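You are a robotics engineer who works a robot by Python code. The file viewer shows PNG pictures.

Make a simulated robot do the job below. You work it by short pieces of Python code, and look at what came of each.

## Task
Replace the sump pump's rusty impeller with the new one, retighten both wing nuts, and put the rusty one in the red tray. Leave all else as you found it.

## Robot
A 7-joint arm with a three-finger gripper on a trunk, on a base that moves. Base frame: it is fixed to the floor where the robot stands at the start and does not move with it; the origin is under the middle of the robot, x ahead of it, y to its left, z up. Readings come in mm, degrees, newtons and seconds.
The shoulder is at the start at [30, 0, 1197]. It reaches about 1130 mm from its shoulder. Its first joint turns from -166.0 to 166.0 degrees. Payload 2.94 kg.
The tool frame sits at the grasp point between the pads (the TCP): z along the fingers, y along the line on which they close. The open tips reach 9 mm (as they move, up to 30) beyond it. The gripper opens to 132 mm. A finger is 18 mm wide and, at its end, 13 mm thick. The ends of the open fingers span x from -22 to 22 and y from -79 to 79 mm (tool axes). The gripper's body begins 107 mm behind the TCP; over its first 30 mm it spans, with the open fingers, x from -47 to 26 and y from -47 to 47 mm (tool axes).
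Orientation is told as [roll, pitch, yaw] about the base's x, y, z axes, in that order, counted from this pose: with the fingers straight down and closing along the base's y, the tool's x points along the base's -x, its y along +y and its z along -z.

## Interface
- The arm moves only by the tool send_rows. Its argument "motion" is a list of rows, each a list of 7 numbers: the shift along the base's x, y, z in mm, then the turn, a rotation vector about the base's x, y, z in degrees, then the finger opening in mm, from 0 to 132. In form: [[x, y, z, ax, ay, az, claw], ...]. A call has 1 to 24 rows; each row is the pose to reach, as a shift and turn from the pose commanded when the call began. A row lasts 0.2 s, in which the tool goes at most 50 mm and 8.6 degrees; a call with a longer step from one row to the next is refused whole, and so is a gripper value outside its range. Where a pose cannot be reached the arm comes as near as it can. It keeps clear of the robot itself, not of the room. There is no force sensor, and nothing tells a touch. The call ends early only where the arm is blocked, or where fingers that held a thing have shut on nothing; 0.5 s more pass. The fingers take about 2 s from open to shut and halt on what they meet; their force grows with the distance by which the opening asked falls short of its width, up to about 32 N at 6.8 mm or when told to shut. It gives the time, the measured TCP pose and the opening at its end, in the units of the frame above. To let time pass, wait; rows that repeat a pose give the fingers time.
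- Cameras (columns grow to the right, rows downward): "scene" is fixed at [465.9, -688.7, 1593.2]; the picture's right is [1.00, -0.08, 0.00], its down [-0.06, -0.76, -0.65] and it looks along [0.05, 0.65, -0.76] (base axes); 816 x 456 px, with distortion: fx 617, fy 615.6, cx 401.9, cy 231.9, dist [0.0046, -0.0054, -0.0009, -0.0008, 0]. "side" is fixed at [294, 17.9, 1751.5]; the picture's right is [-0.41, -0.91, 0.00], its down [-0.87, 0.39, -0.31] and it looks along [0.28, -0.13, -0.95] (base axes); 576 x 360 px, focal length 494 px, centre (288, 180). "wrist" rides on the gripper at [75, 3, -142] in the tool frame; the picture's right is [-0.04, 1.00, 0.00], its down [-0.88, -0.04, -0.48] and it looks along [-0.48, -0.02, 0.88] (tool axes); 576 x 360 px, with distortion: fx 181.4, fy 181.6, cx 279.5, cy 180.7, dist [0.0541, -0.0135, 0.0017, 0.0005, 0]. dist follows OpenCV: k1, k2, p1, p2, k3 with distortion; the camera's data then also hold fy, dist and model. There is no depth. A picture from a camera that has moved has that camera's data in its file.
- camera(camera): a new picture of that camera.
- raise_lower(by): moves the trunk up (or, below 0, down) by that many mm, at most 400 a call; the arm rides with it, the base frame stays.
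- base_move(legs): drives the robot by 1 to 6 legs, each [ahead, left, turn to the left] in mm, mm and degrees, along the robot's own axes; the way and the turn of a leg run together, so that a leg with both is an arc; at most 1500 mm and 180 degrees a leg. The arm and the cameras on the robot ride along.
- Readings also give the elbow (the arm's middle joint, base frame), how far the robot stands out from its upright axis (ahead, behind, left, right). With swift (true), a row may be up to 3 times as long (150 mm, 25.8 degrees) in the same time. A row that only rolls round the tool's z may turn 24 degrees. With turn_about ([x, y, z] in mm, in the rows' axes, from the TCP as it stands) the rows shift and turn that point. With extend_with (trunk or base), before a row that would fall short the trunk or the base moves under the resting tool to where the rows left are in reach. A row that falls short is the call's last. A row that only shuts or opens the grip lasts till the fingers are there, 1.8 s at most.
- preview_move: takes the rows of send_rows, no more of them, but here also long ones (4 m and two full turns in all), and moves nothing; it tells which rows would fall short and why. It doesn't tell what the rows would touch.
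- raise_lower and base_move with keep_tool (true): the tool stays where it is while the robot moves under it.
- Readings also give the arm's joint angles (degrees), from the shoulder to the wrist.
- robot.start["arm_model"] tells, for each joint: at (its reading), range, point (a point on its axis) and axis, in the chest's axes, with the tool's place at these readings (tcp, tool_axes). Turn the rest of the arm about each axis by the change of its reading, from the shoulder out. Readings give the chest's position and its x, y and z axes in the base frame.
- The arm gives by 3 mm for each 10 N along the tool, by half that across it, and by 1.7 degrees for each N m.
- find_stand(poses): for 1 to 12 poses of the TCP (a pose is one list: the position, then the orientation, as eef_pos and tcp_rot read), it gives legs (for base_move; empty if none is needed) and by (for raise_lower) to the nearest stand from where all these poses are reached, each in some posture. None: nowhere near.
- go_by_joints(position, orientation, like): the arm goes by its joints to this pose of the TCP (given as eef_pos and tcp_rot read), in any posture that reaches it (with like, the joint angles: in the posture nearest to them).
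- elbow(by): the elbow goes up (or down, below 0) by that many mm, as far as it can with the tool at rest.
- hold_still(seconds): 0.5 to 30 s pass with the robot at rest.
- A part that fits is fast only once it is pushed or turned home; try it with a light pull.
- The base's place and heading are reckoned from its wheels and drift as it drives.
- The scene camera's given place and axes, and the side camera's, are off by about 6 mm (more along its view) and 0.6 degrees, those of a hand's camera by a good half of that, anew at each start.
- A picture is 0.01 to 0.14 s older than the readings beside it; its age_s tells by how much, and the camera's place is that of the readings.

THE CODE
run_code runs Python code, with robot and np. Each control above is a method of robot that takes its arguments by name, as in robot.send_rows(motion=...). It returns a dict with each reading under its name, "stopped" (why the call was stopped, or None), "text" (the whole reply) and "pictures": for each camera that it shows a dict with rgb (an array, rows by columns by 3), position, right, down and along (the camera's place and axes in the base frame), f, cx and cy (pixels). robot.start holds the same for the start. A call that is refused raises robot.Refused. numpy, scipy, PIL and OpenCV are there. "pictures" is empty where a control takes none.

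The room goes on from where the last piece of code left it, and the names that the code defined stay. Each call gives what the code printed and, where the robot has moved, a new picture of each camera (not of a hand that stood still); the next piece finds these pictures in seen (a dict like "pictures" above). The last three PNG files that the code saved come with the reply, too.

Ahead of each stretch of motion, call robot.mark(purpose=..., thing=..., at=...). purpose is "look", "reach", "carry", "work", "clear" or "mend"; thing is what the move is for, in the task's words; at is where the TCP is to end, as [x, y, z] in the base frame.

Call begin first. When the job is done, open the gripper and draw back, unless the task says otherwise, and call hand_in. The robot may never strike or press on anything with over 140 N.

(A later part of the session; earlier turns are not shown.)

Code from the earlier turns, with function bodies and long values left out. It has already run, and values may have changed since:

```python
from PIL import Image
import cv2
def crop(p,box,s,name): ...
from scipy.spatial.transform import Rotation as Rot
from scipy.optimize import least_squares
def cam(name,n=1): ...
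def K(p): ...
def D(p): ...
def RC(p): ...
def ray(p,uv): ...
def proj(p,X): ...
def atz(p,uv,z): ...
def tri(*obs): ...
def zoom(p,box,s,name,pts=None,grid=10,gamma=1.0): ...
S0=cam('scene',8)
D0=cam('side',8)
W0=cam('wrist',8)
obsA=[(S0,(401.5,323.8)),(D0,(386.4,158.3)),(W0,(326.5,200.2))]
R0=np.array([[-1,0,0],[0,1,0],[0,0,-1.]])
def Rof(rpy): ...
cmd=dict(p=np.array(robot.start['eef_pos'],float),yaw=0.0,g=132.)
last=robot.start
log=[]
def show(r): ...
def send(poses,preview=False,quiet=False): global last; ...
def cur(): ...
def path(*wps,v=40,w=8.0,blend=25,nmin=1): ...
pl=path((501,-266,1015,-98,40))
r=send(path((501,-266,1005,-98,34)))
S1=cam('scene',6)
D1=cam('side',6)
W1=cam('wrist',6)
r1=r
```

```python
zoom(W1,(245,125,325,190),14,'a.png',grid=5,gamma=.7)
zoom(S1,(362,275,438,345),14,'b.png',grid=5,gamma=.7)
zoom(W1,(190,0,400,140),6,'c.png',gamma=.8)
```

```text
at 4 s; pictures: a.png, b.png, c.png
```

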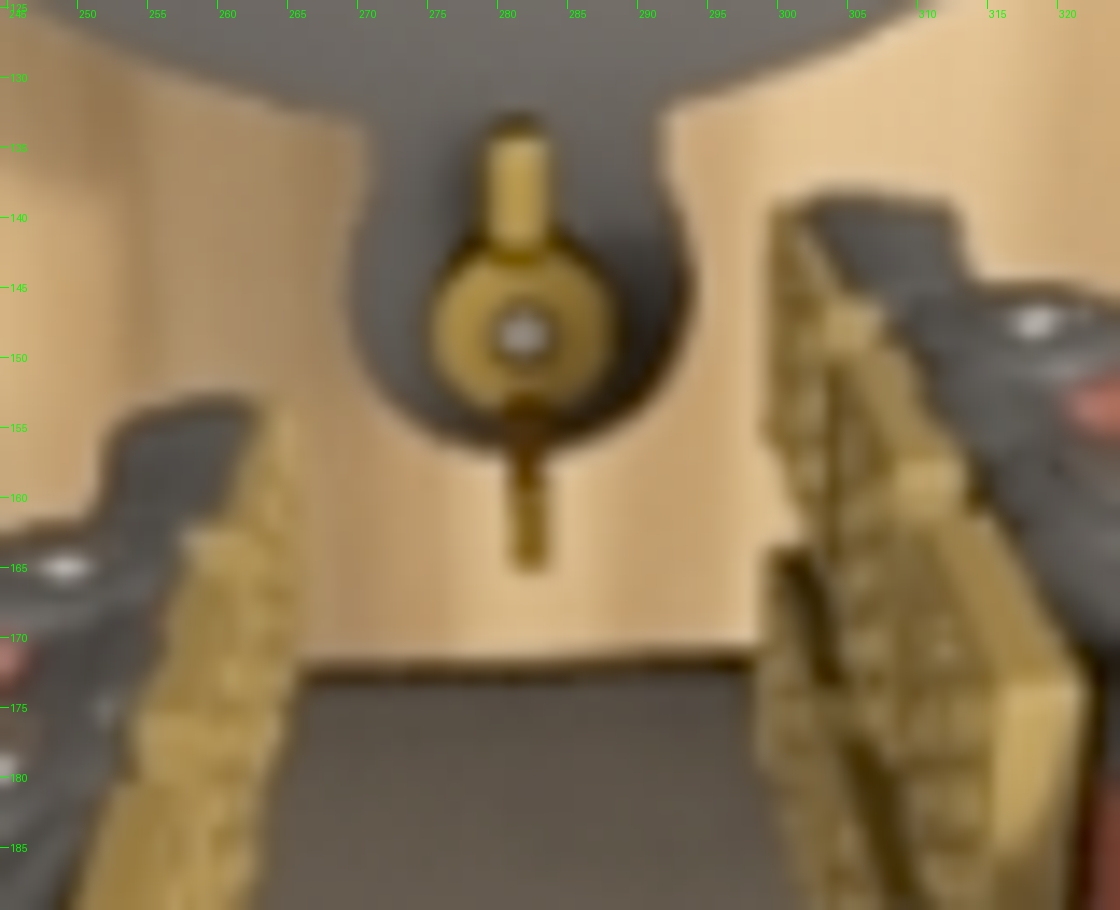

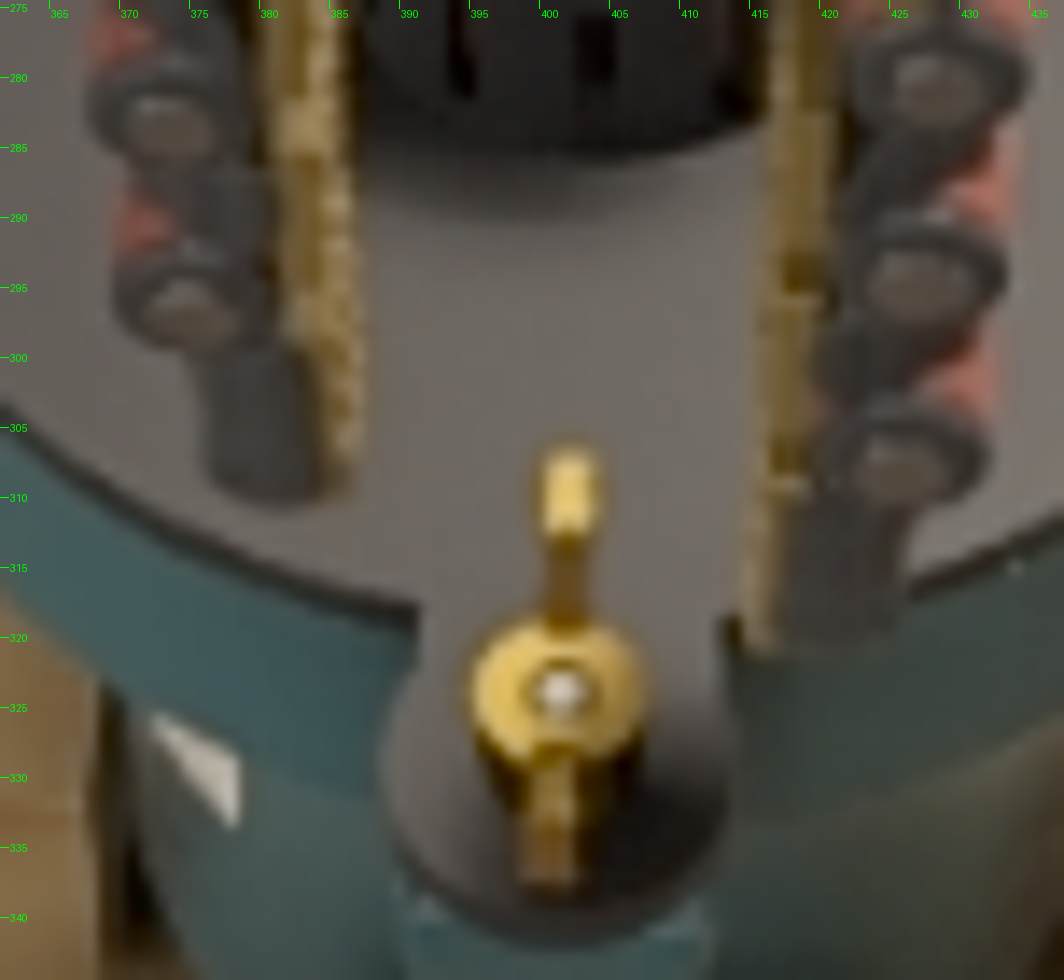

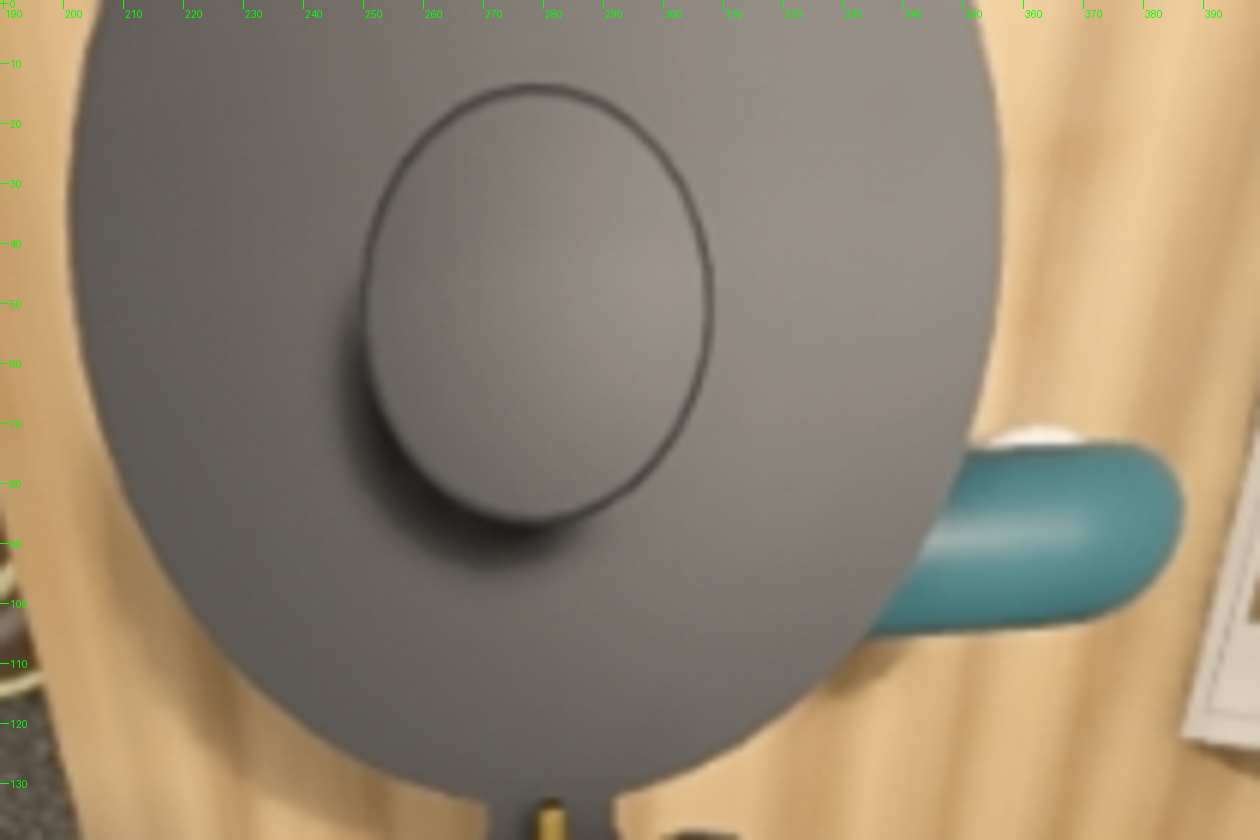

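```python
def sheet(items,name,h=10,s=14,cols=4,gamma=1.0):
    ims=[]
    for p,uv in items:
        u,v=int(round(uv[0])),int(round(uv[1]))
        ims.append(zoom(p,(u-h,v-h,u+h+1,v+h+1),s,'/tmp/t.jpg',pts=[uv],grid=5,gamma=gamma))
    w=ims[0].width+4; rows=-(-len(ims)//cols)
    out=Image.new('RGB',(w*cols,w*rows))
    for i,im in enumerate(ims): out.paste(im,(w*(i%cols),w*(i//cols)))
    out.save(name)
sheet([(S0,(338,128)),(D0,(98,355)),(W0,(546,128)),(D0,(452,252)),
       (W0,(282,105)),(W1,(211.5,173.5)),(S0,(552,403)),(D0,(344,97)),
       (W0,(299.5,222)),(W1,(388,123)),(S0,(528,196)),(D0,(157,145)),
       (S0,(345,379)),(D0,(381,226)),(W0,(322,142.3)),(D0,(54,82))],'a.png')
sheet([(S0,(649,82)),(D0,(102,10)),(W1,(475,164)),(D0,(356,8)),(W0,(268,259)),(W0,(326.5,200.2)),(D0,(386.4,158.3)),(D1,(284.4,186.5))],'b.png')
zoom(D1,(365,120,415,175),18,'c.png',grid=5,gamma=.7)
```

```text
at 4 s; pictures: a.png, b.png, c.png
```

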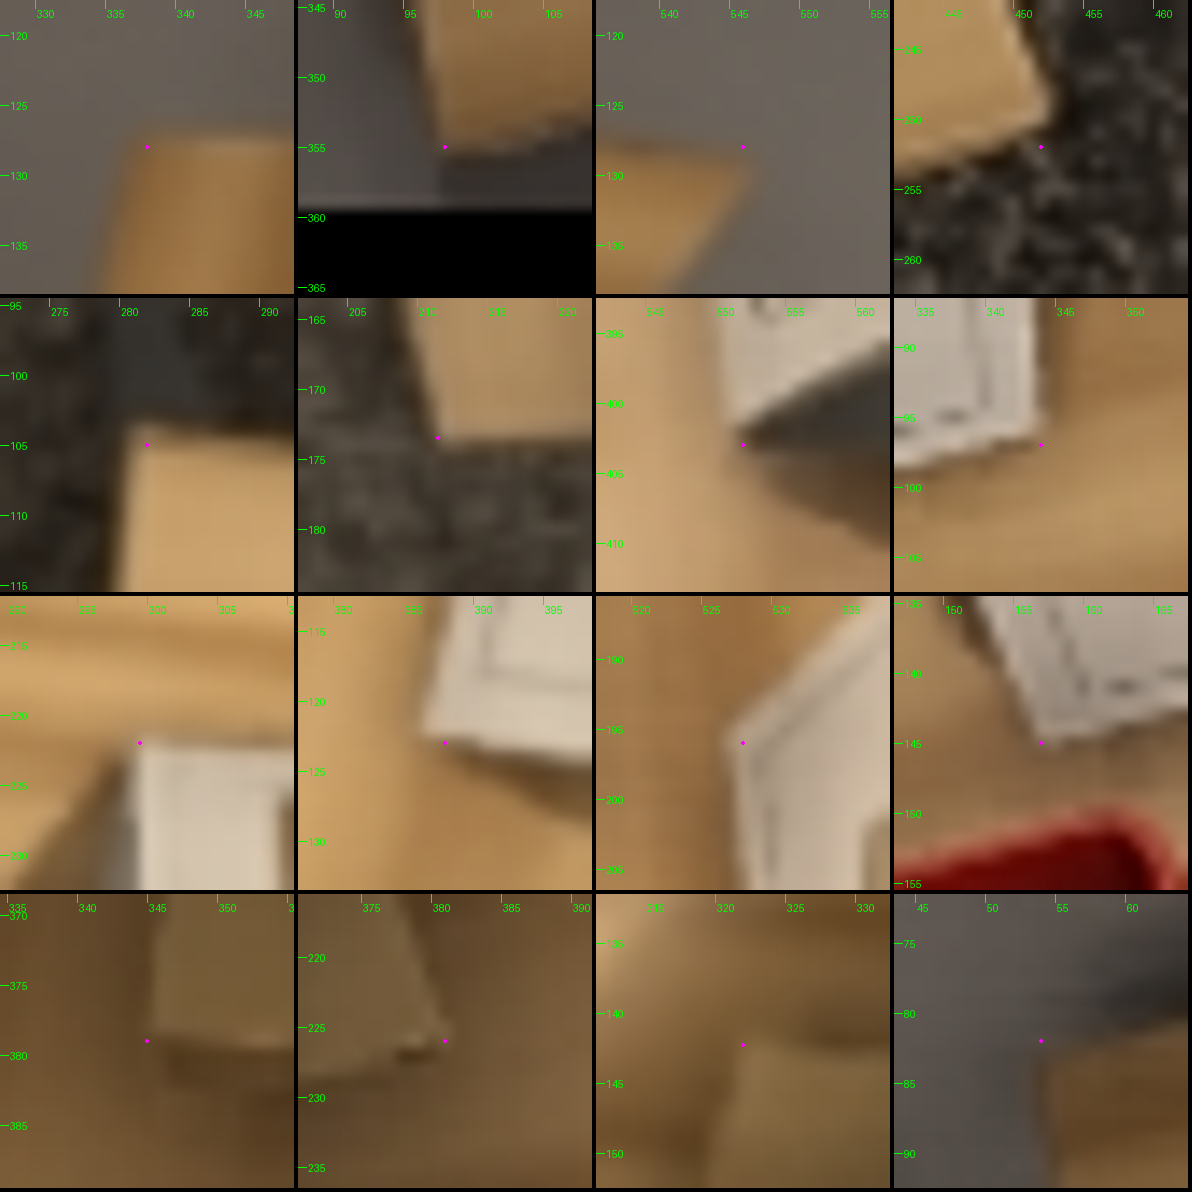

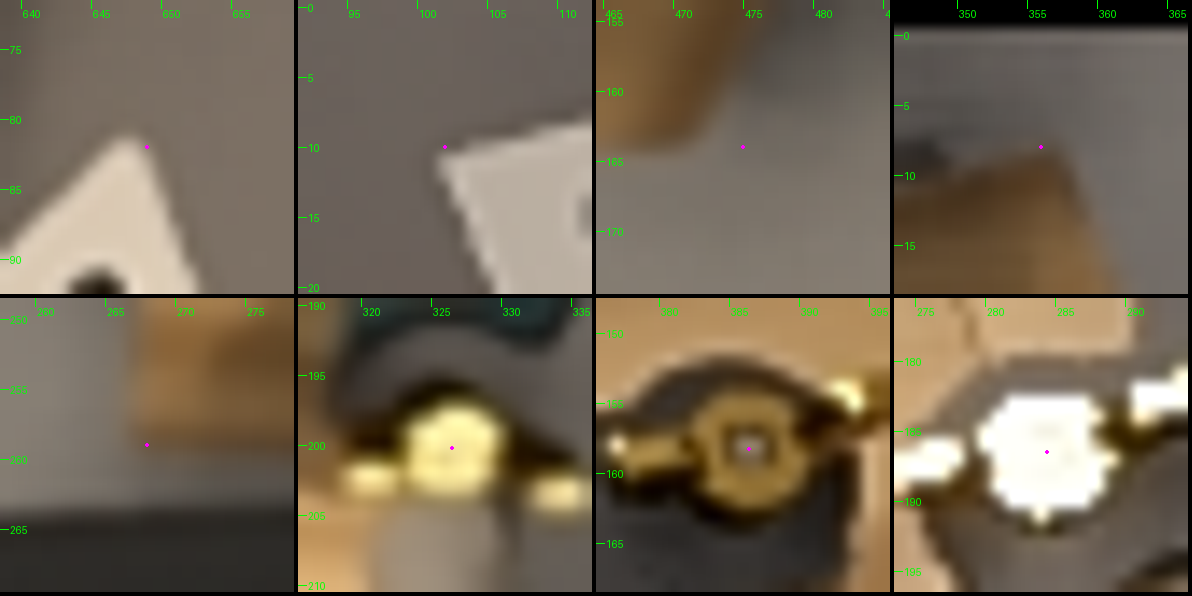

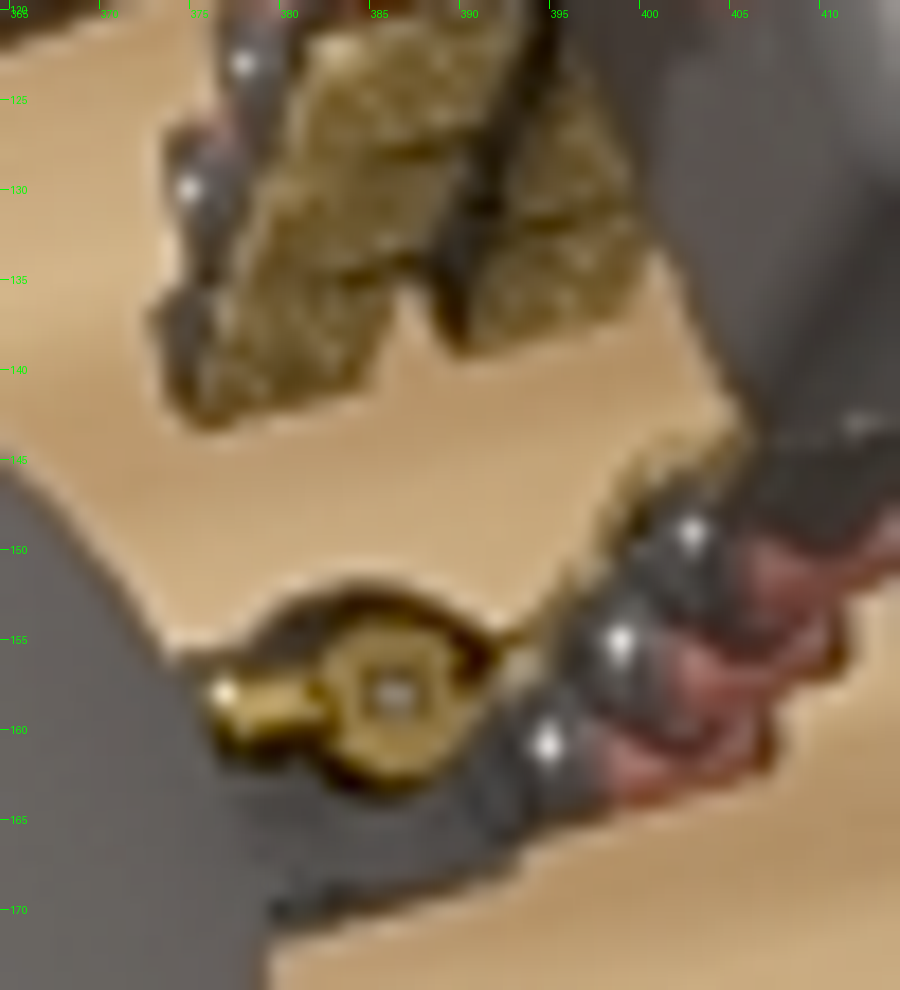

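```python
from scipy.ndimage import map_coordinates, gaussian_filter
def tag(p,name,r,key):
    p['name']=name; p['tp']=np.array(r['eef_pos'],float); p['tR']=Rof(r['tcp_rot']); p['key']=key; p['open']=r['opening']; return p
for p,n in [(S0,'scene'),(D0,'side'),(W0,'wrist')]: tag(p,n,robot.start,0)
for p,n in [(S1,'scene'),(D1,'side'),(W1,'wrist')]: tag(p,n,r1,1)
for W in (W0,W1): print((W['tR'].T@(W['position']-W['tp'])).round(2),(RC(W)@W['tR']).round(4))
def orth(M):
    u,s,vt=np.linalg.svd(M); return u@vt
WP=np.mean([W['tR'].T@(W['position']-W['tp']) for W in (W0,W1)],0); WR=orth(np.mean([RC(W)@W['tR'] for W in (W0,W1)],0))
rv=lambda v: cv2.Rodrigues(np.radians(np.array(v,float)))[0]
V={}; PRI={}; OBS=[]; CIRC=[]
def var(n,x,sig=None):
    V[n]=np.atleast_1d(np.array(x,float))
    if sig is not None: PRI[n]=(V[n].copy(),np.array(sig,float))
    else: PRI.pop(n,None)
var('scene',np.zeros(6),[4,4,8,.4,.4,.4]); var('side',np.zeros(6),[4,4,8,.4,.4,.4]); var('wrist',np.zeros(6),[2.5,2.5,4,.3,.3,.3])
def toolpose(p,V=V):
    e=V.get(('t',p['key']),np.zeros(6)); return p['tp']+e[:3], rv(e[3:])@p['tR']
def fix(p,V=V):
    e=V[p['name']]
    if p['name']=='wrist':
        tp,tR=toolpose(p,V); pos=tp+tR@WP; R=WR@tR.T
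    else: pos=np.array(p['position']); R=orth(RC(p))
    q=dict(p); q['position']=pos+R.T@e[:3]; R=rv(e[3:])@R; q['right'],q['down'],q['along']=R; return q
def ob(p,uv,pt,sig=.5):
    if (p['name']=='wrist' or (isinstance(pt,tuple) and pt[0]=='tool')) and ('t',p['key']) not in V: var(('t',p['key']),np.zeros(6),[.4,.4,.4,.08,.08,.08])
    OBS.append((p,np.array(uv,float),pt,sig))
def und(p,uv): return cv2.undistortPointsIter(np.array(uv,float).reshape(-1,1,2),K(p),D(p),None,None,(3,100,1e-9))[:,0]
def onz(q,n,z):
    d=np.c_[n,np.ones(len(n))]@RC(q); return q['position']+d*((z-q['position'][2])/d[:,2])[:,None]
def point(p,pt,V):
    if isinstance(pt,str): return V[pt]
    if callable(pt): return pt(V)
    tp,tR=toolpose(p,V); return tp+tR@np.array(pt[1](V),float)
def BA(verbose=True):
    keys=list(V); sz=np.cumsum([0]+[len(V[k]) for k in keys])
    un=lambda x:{k:x[sz[i]:sz[i+1]] for i,k in enumerate(keys)}
    NS=[und(p,uv)[0] for p,uv,_,_ in OBS]; NC=[und(c[0],c[1]) for c in CIRC]
    def res(x):
        U=un(x); out=[(U[k]-m)/s for k,(m,s) in PRI.items()]; cache={}
        def F(p):
            if id(p) not in cache: q=fix(p,U); cache[id(p)]=(q,RC(q))
            return cache[id(p)]
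        for (p,uv,pt,sig),n in zip(OBS,NS):
            q,R=F(p); c=R@(point(p,pt,U)-q['position']); out.append((c[:2]/c[2]-n)*p['f']/sig)
        for (p,uv,cf,rn,sig),n in zip(CIRC,NC):
            q,R=F(p); c=point(p,cf,U); X=onz(q,n,c[2]); sc=np.linalg.norm(c-q['position'])/p['f']
            out.append((np.linalg.norm(X[:,:2]-c[:2],axis=1)-U[rn][0])/sc/sig*np.sqrt(min(1,6/len(n))))
        return np.concatenate(out)
    s=least_squares(res,np.concatenate([V[k] for k in keys]),loss='soft_l1',f_scale=2)
    V.update(un(s.x)); sd=un(np.sqrt(np.diag(np.linalg.pinv(s.jac.T@s.jac))))
    if verbose:
        for k in keys:
            if verbose==2 or not isinstance(k,tuple): print(k,V[k].round(2),'+-',sd[k].round(2))
        for p,uv,pt,sig in OBS:
            e=proj(fix(p),point(p,pt,V))[0]-uv
            if np.abs(e).max()>1.6*sig: print('res',p['name'],p['key'],uv,pt if isinstance(pt,str) else '',e.round(1))
    print('cost',round(s.cost,1),len(s.fun),len(s.x))
def circ(c,r,n=60,a0=0,a1=360):
    a=np.radians(np.linspace(a0,a1,n,endpoint=False)); return np.array(c)+np.c_[r*np.cos(a),r*np.sin(a),0*a]
var('A',[501,-266,926]); var('B',[528,-83,926]); var('bore',[494,51,777]); var('zt',29,1.0); var('ztab',742); var('fw',8.5,.7)
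Bf=lambda V: np.r_[V['B'][:2],V['A'][2]]
V['B']=V['B'][:2]
for p,uv in [(S0,(401.5,323.8)),(D0,(386.4,158.1)),(W0,(326.5,200.2)),(W1,(281.8,148.4))]: ob(p,uv,'A',.25)
ob(S0,(408,216),Bf,.25); ob(D0,(284.3,186.4),Bf,.3)
ob(S0,(381.7,217.1),'bore',.3); ob(D0,(229.7,249.5),'bore',.3)
def tabpt(n,xy,obs,sig=.7):
    var(n,xy)
    for p,uv in obs: ob(p,uv,lambda V,n=n:np.r_[V[n],V['ztab']],sig)
tabpt('c1',[414,362],[(S0,(336.8,127.1)),(D0,(97.6,356.6)),(W0,(547.3,128.7))])
tabpt('c2',[314,-354],[(D0,(453.1,250.2)),(W0,(280.8,103.8)),(W1,(211.6,173.7))],.5)
tabpt('c3',[900,-454],[(D0,(357.2,8.2)),(W0,(266.8,259)),(W1,(471.2,164.5))])
def freept(n,obs,sig=.6):
    var(n,tri(*[(fix(p),uv) for p,uv in obs])[0])
    for p,uv in obs: ob(p,uv,n,sig)
freept('s1',[(S0,(551,402)),(D0,(344.1,96.4)),(W0,(299.4,222.1)),(W1,(386.3,122.3))],.5)
freept('s2',[(S0,(526.7,195.5)),(D0,(156.8,145.2))])
freept('s3',[(S0,(647.8,80.7)),(D0,(101.4,10.4))])
freept('b1',[(S0,(345.3,379)),(D0,(381.4,225.8)),(W0,(321.9,142.1))])
T=lambda f:('tool',f)
ob(W1,(265.6,152.8),T(lambda V:[V['fw'][0],-17,V['zt'][0]]),.7)
ob(W1,(299.3,138.8),T(lambda V:[13+V['fw'][0],17,V['zt'][0]]),.5)
ob(W1,(298.9,156.2),T(lambda V:[13-V['fw'][0],17,V['zt'][0]]),.6)
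ob(W1,(298.8,163.6),T(lambda V:[-13+V['fw'][0],17,V['zt'][0]]),.5)
ob(W1,(298.2,179),T(lambda V:[-13-V['fw'][0],17,V['zt'][0]]),.9)
ob(S1,(386.8,310.3),T(lambda V:[-V['fw'][0],-17,V['zt'][0]]),.6)
ob(S1,(414.4,321.2),T(lambda V:[-13-V['fw'][0],17,V['zt'][0]]),.6)
for uv,a,b in [((376.2,143.5),13,1),((384.7,141.2),13,-1),((390,139.5),-13,1),((398.8,137),-13,-1)]:
    ob(D1,uv,T(lambda V,a=a,b=b:[a+b*V['fw'][0],17,V['zt'][0]]),.6)
BA(2)
```

```text
[  75.75    3.95 -143.06] [[-0.0435  0.9991 -0.    ]
 [-0.8778 -0.0383 -0.4775]
 [-0.477  -0.0207  0.8785]]
[  75.53    2.72 -143.74] [[-4.380e-02  9.991e-01 -5.000e-04]
 [-8.789e-01 -3.880e-02 -4.755e-01]
 [-4.750e-01 -2.030e-02  8.798e-01]]
scene [ 1.27 -0.84 -4.39 -0.58 -0.02 -0.51] +- [2.25 2.44 4.07 0.17 0.17 0.21]
side [ 0.62  1.09  4.61  0.15 -0.22 -0.04] +- [2.56 2.44 4.29 0.16 0.17 0.18]
wrist [-3.74  4.63 -0.76  0.17 -0.17 -0.02] +- [0.52 0.79 1.73 0.16 0.12 0.17]
A [ 499.66 -266.67  936.54] +- [0.48 0.49 1.37]
B [525.16 -82.59] +- [0.92 1.21]
bore [491.3   48.48 795.95] +- [1.33 2.05 2.45]
zt [29.3] +- [0.98]
ztab [757.82] +- [2.98]
fw [8.75] +- [0.26]
('t', 0) [ 0.09 -0.07  0.04 -0.   -0.01 -0.01] +- [0.39 0.38 0.39 0.08 0.08 0.08]
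('t', 1) [-0.09  0.07 -0.04  0.01 -0.02  0.01] +- [0.39 0.38 0.39 0.08 0.08 0.08]
c1 [413.64 352.75] +- [2.23 4.11]
c2 [ 314.21 -359.73] +- [1.27 1.13]
c3 [ 909.4  -442.36] +- [3.06 2.15]
s1 [ 711.15 -308.6   765.09] +- [1.65 1.09 3.02]
s2 [768.89 107.43 764.9 ] +- [2.73 2.83 3.71]
s3 [ 917.35   86.98 1026.51] +- [3.24 2.57 2.64]
b1 [ 416.98 -247.84  770.12] +- [1.   1.09 2.85]
res side 1 [376.2 143.5]  [-1.1  0.3]
cost 11.3 110 59
at 4 s; pictures: none, as the robot has not moved
```

```python
for i in range(3):
    rr=robot.camera(camera='wrist'); w=rr['pictures']['wrist']; print({k:rr.get(k) for k in ['time_s','eef_pos','tcp_rot','opening']},w['position'],w['right'],w['along'])
print(rr['text'])
print(W0['position'],robot.start['pictures']['wrist']['position'])
for W in (W0,W1):
    tR=orth(RC(W)).T@WR; print(W['position']-tR@np.array([75,3,-142]),Rot.from_matrix(tR@R0.T).as_euler('xyz',degrees=True))
def edges(p,c,r,a0=0,a1=360,n=48,w=3,pol=0,ch=None):
    q=fix(p); g=p['rgb'].astype(float); g=g.mean(2) if ch is None else g@np.array(ch,float)
    P0=proj(q,circ(c,r,n,a0,a1)); P1=proj(q,circ(c,r,n,a0+.5,a1+.5)); C=proj(q,c)[0]; out=[]
    for a,b in zip(P0,P1):
        t=(b-a)/np.linalg.norm(b-a); nn=np.array([t[1],-t[0]]); nn*=np.sign(nn@(a-C))
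        s=np.arange(-w,w+.01,.1); pts=a+s[:,None]*nn
        if pts.min()<1 or pts[:,0].max()>g.shape[1]-2 or pts[:,1].max()>g.shape[0]-2: continue
        v=map_coordinates(g,[pts[:,1],pts[:,0]],order=3); d=np.gradient(gaussian_filter(v,4))
        d=np.abs(d) if pol==0 else d*pol; i=d.argmax()
        if 0<i<len(s)-1: out.append(pts[i])
    return np.array(out)
C=(V['A'][:2]+V['B'])/2
print(C,np.linalg.norm(V['A'][:2]-V['B']),np.degrees(np.arctan2(*(V['B']-V['A'][:2])[::-1])))
print('knob',tri((fix(S0),(405,256.8)),(fix(D0),(337.1,168.4))))
pts=np.r_[circ([*C,957],25),circ([*C,926],77),circ([*V['A'][:2],926],16,24),circ(V['A'],8,16)]
zoom(W1,(190,0,400,180),5,'a.png',pts=proj(fix(W1),pts)); zoom(S0,(335,195,475,350),7,'b.png',pts=proj(fix(S0),pts));zoom(D0,(265,120,405,230),7,'c.png',pts=proj(fix(D0),pts))
```

```text
{'time_s': None, 'eef_pos': None, 'tcp_rot': None, 'opening': None} [ 513.2 -191.5 1150.4] [ 0.9842 -0.1773 -0.0012] [-0.0855 -0.4693 -0.8789]
{'time_s': None, 'eef_pos': None, 'tcp_rot': None, 'opening': None} [ 513.2 -191.5 1150.4] [ 0.9842 -0.1773 -0.0012] [-0.0855 -0.4693 -0.8789]
{'time_s': None, 'eef_pos': None, 'tcp_rot': None, 'opening': None} [ 513.2 -191.5 1150.4] [ 0.9842 -0.1773 -0.0012] [-0.0855 -0.4693 -0.8789]
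taken
[ 258.1 -358.8 1270.6] [ 258.1 -358.8 1270.6]
[ 333.01878634 -361.58223993 1128.55270297] [0.08327036 0.03293395 0.00870498]
[ 499.95116225 -265.4730317  1008.44768801] [-8.32502805e-02 -3.29684775e-02 -9.77089206e+01]
[ 512.41227026 -174.62590273] 185.83615198269996 82.11413009214662
knob (array([ 512.3, -174.7,  956.3]), [0.2, 0.2])
at 4 s; pictures: a.png, b.png, c.png
```

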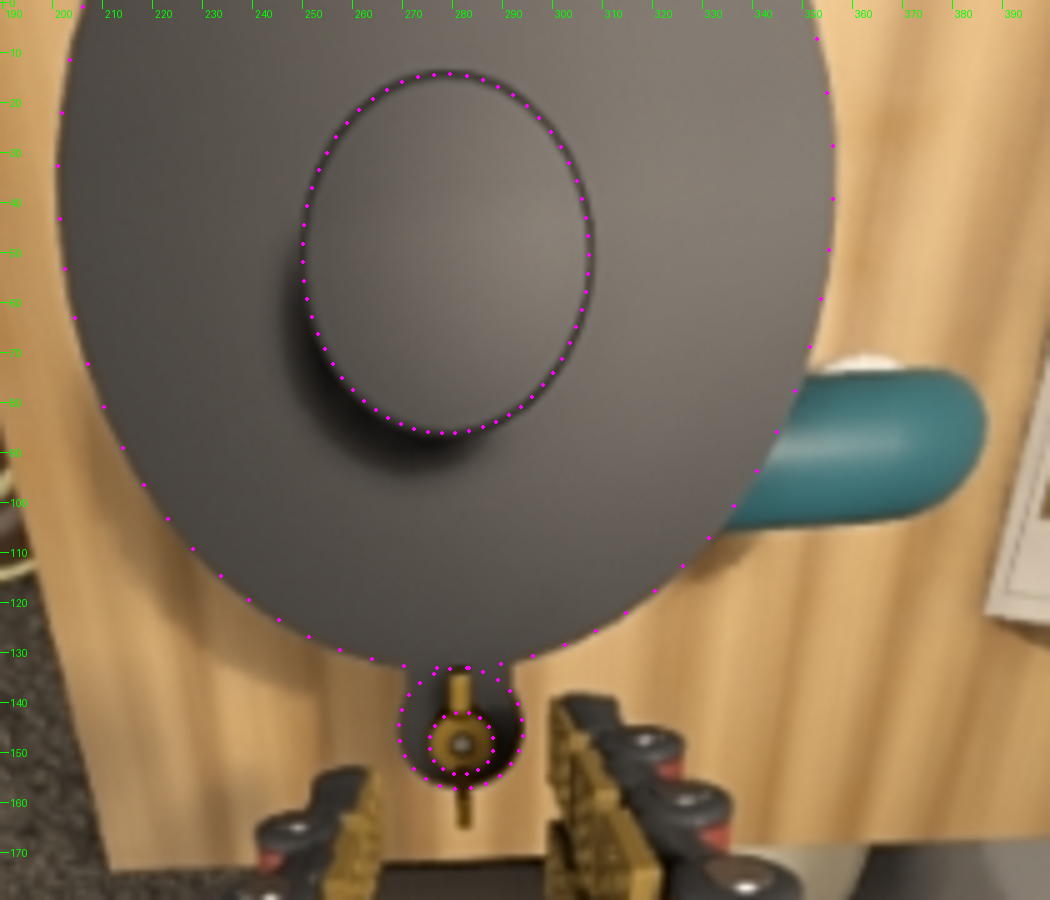

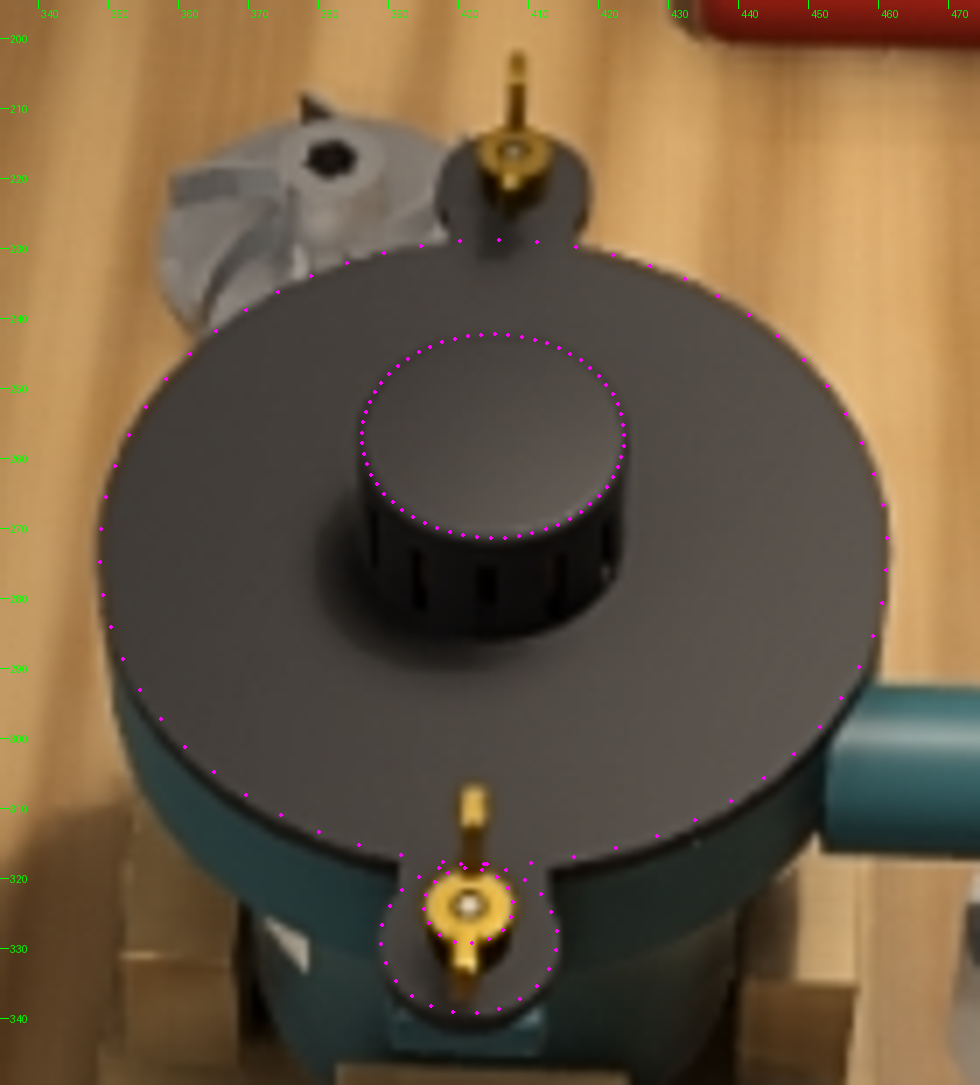

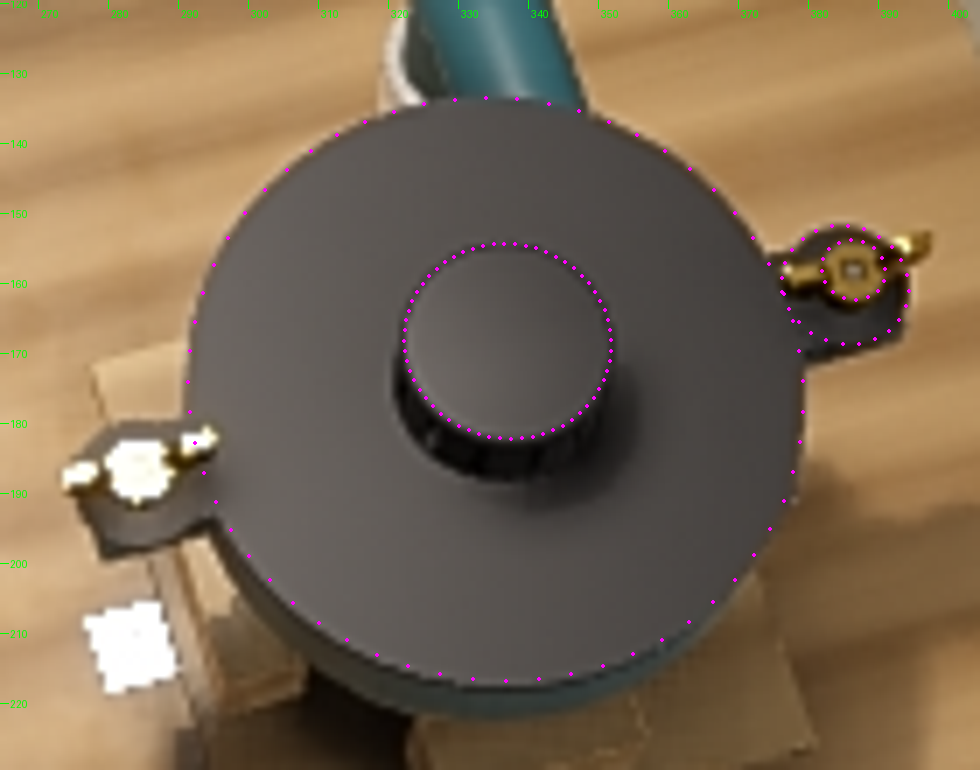

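```python
print(tri((fix(W1),(282.3,165.3)),(fix(S0),(401,333.3))),tri((fix(W1),(281.5,134)),(fix(S0),(402.1,306.8))))
NK=[1]
def look(n=4,names=('scene','side','wrist')):
    NK[0]+=1
    out=[tag(cam(c,n),c,last,NK[0]) for c in names]
    for p in out: p['cmd']=cur()
    return out
robot.mark(purpose='reach',thing='near wing nut',at=[499.7,-266.7,960])
r=send(path((500.5,-266.5,958.5,-98,30),v=18))
S2,D2,W2=look()
def tips(p,g=None,zt=29.5):
    g=p['open'] if g is None else g; tp,tR=toolpose(p)
    return np.array([tp+tR@np.array(a) for a in [(8.75,-g/2,zt),(-8.75,-g/2,zt),(21.75,g/2,zt),(4.25,g/2,zt),(-4.25,g/2,zt),(-21.75,g/2,zt)]])
pts=np.r_[circ([*C,957],25),circ([*C,926],77),circ([*V['A'][:2],926],16,24),circ(V['A'],8,16),[V['A']],tips(W2)]
zoom(W2,(240,120,325,195),13,'a.png',pts=proj(fix(W2),pts),grid=5,gamma=.7); zoom(S2,(362,285,438,355),14,'b.png',pts=proj(fix(S2),pts),grid=5,gamma=.7)
```

```text
(array([ 497.2, -285.7,  945.1]), [0.3, 0.3]) (array([ 502.4, -247. ,  945.5]), [0.2, 0.2])
cmd [ 500.5 -266.5  958.5] -98.0 30.0
{'time_s': 5.3, 'eef_pos': [500.8, -265.0, 959.8], 'tcp_rot': [0.0, 0.2, -98.2], 'opening': 29.9, 'joint angles': [29.6, 15.8, 31.0, 96.0, 0.3, 36.9, 68.4], 'stopped': None}
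at 5 s; pictures: scene, wrist, side, a.png, b.png
```

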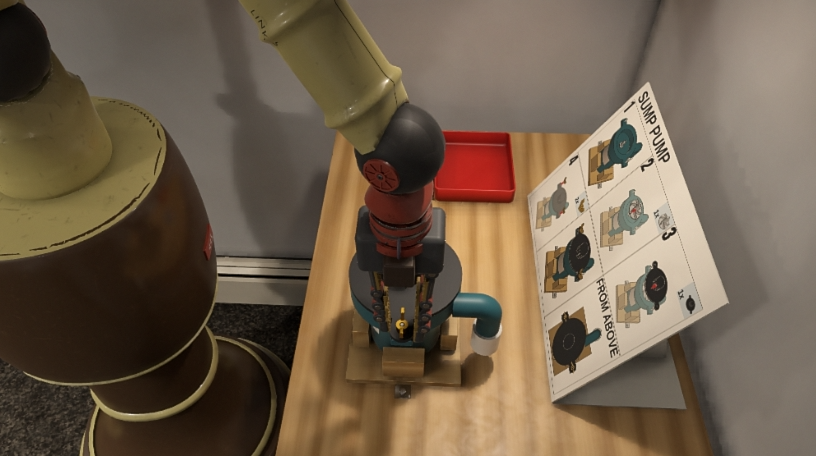

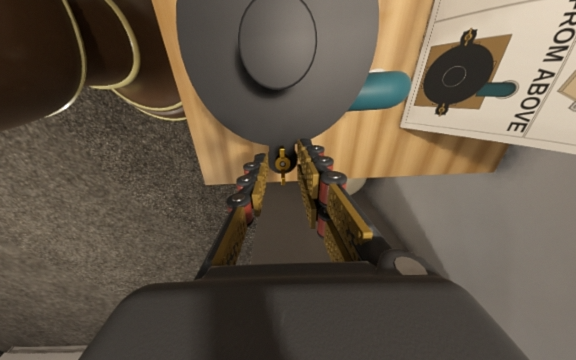

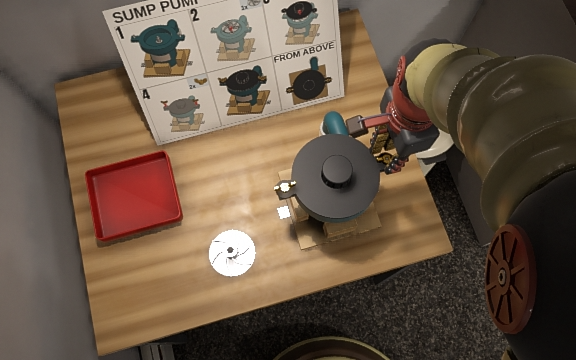

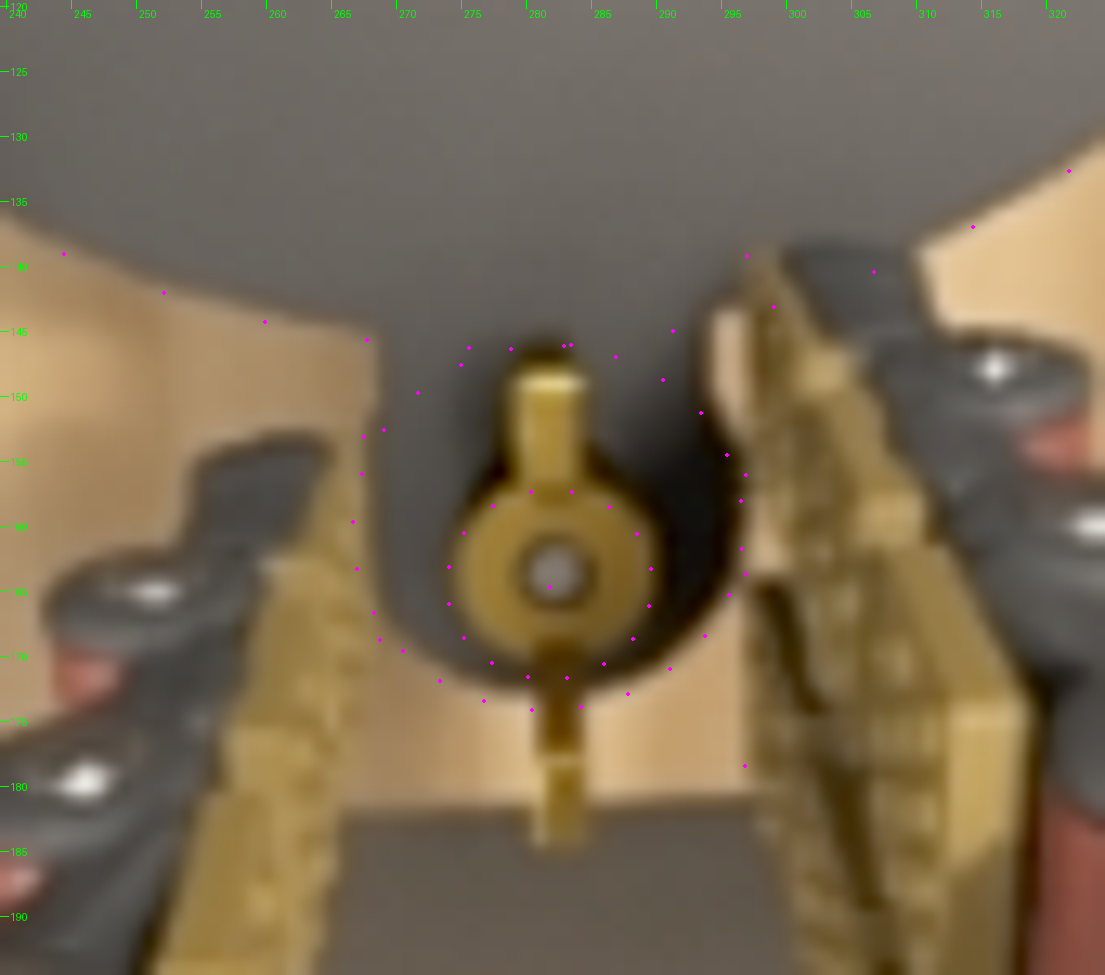

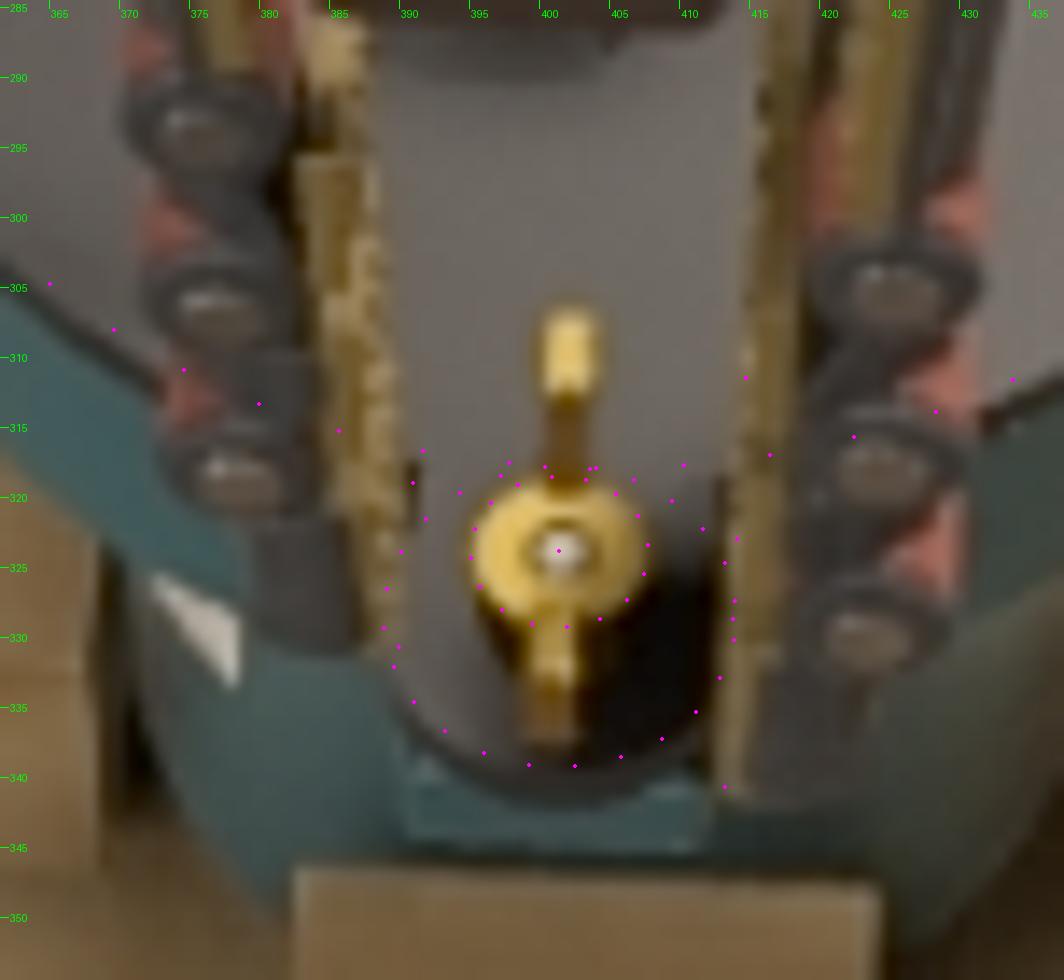

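```python
def wtool():
    p=dict(W2); p['tp']=np.zeros(3); p['tR']=np.eye(3); p['key']=-1; return fix(p)
def intool(uv,z): return atz(wtool(),uv,z)
def campose(W):
    tR=orth(RC(W)).T@WR; return (W['position']-tR@np.array([75,3,-142])).round(1),Rot.from_matrix(tR@R0.T).as_euler('xyz',degrees=True).round(2)
print(campose(W2))
print(intool((282.2,163.6),23.3), intool((281.8,148.4),70))
for k in V:
    if isinstance(k,tuple): PRI[k]=(np.zeros(6),np.array([.6,.6,.6,.12,.12,.12]))
def ob(p,uv,pt,sig=.5):
    if (p['name']=='wrist' or (isinstance(pt,tuple) and pt[0]=='tool')) and ('t',p['key']) not in V: var(('t',p['key']),np.zeros(6),[.6,.6,.6,.12,.12,.12])
    OBS.append((p,np.array(uv,float),pt,sig))
ob(W2,(282.2,163.6),'A',.25)
ob(S2,(389.5,331.5),T(lambda V:[-V['fw'][0],-15,V['zt'][0]]),.6)
ob(S2,(412.5,342),T(lambda V:[-13-V['fw'][0],15,V['zt'][0]]),.6)
sheet([(W2,proj(fix(W2),x)[0]) for x in [np.r_[V['c2'],V['ztab']],np.r_[V['c3'],V['ztab']],V['s1']]],'a.png')
print([proj(fix(W2),x)[0] for x in [np.r_[V['c2'],V['ztab']],np.r_[V['c3'],V['ztab']],V['s1']]])
```

```text
(array([ 498.8, -264.4,  959.9]), array([ 4.00e-02,  1.20e-01, -9.82e+01]))
[-0.81060636 -0.41209454 23.3       ] [-0.54396636 -0.14762478 70.        ]
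[array([204.99871223, 185.05294028]), array([493.25497423, 172.91867795]), array([399.42867223, 127.67348449])]
at 5 s; pictures: a.png
```

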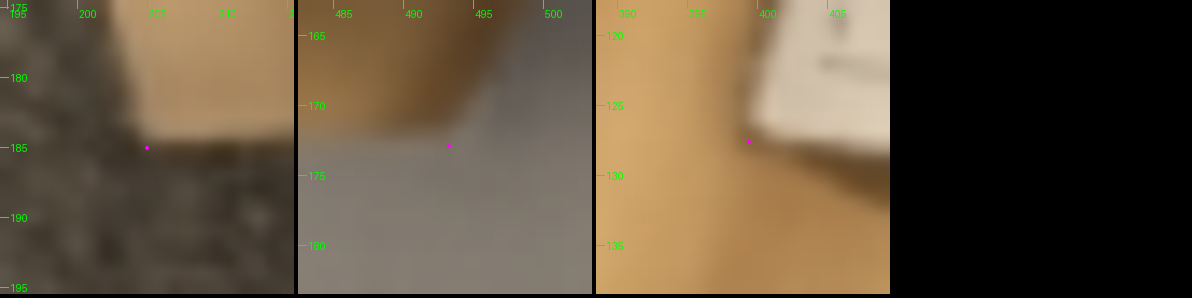

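```python
ob(W2,(204.7,184.7),lambda V:np.r_[V['c2'],V['ztab']],.5); ob(W2,(493.4,172.1),lambda V:np.r_[V['c3'],V['ztab']],.7); ob(W2,(399.2,126.9),'s1',.5)
robot.mark(purpose='work',thing='near wing nut',at=[499.7,-266.7,960])
Ac=np.array([500.0,-267.2])
r=send([(*Ac,958.5,-98,24),(*Ac,958.5,-98,0)])
S3,D3,W3=look()
def nutview(S,W,X,name='a.png',D=None):
    u,v=proj(fix(S),X)[0].round().astype(int)
    a=zoom(W,(255,135,310,195),11,'/tmp/t.jpg',grid=5,gamma=.7); b=zoom(S,(u-27,v-30,u+28,v+30),11,'/tmp/t.jpg',grid=5,gamma=.7)
    out=Image.new('RGB',(a.width*2+5,a.height)); out.paste(a,(0,0)); out.paste(b,(a.width+5,0)); out.save(name)
nutview(S3,W3,V['A'])
```

```text
cmd [ 500.  -267.2  958.5] -98.0 0.0
{'time_s': 6.8, 'eef_pos': [499.2, -266.8, 960.3], 'tcp_rot': [-0.1, 0.3, -98.2], 'opening': 13.0, 'joint angles': [29.8, 15.9, 31.0, 95.9, 0.4, 37.1, 68.2], 'stopped': None}
at 7 s; pictures: scene, wrist, side, a.png
```

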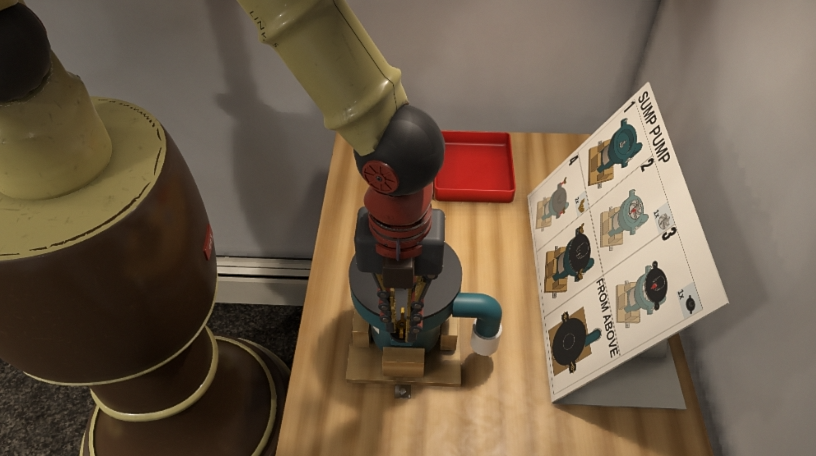

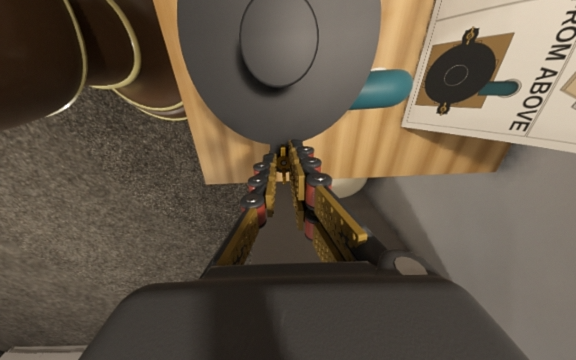

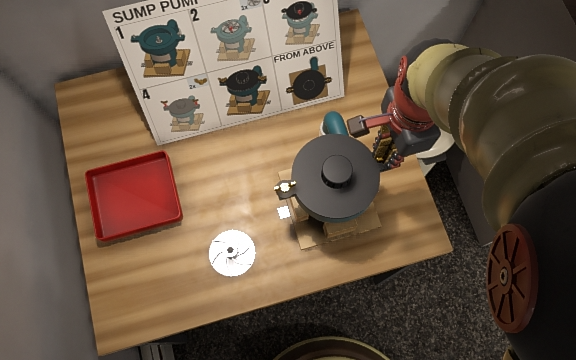

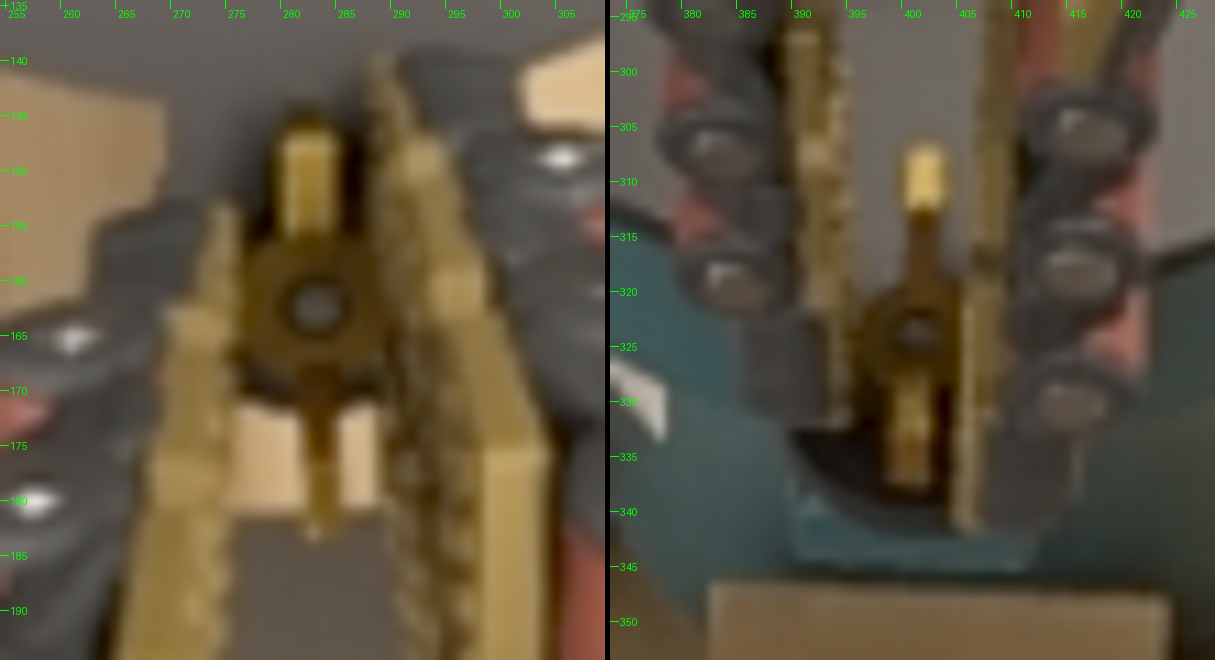

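```python
def roll(y1,g=None,start=None,w=20):
    s=cur() if start is None else np.array(start,float); g=s[4] if g is None else g
    n=int(np.ceil(abs(y1-s[3])/w+1)); wt=np.ones(n)
    if n>2: wt[0]=wt[-1]=.5
    return [(*s[:3],s[3]+(y1-s[3])*t,g) for t in np.cumsum(wt)/wt.sum()]
r=send(roll(82))
S4,D4,W4=look()
nutview(S4,W4,V['A'])
```

```text
cmd [ 500.  -267.2  958.5] 82.0 0.0
{'time_s': 9.1, 'eef_pos': [501.7, -265.1, 959.6], 'tcp_rot': [-0.3, -0.4, 81.9], 'opening': 13.0, 'joint angles': [29.9, 15.3, 31.7, 95.7, 0.9, 36.9, -112.7], 'stopped': None}
at 9 s; pictures: scene, wrist, side, a.png
```

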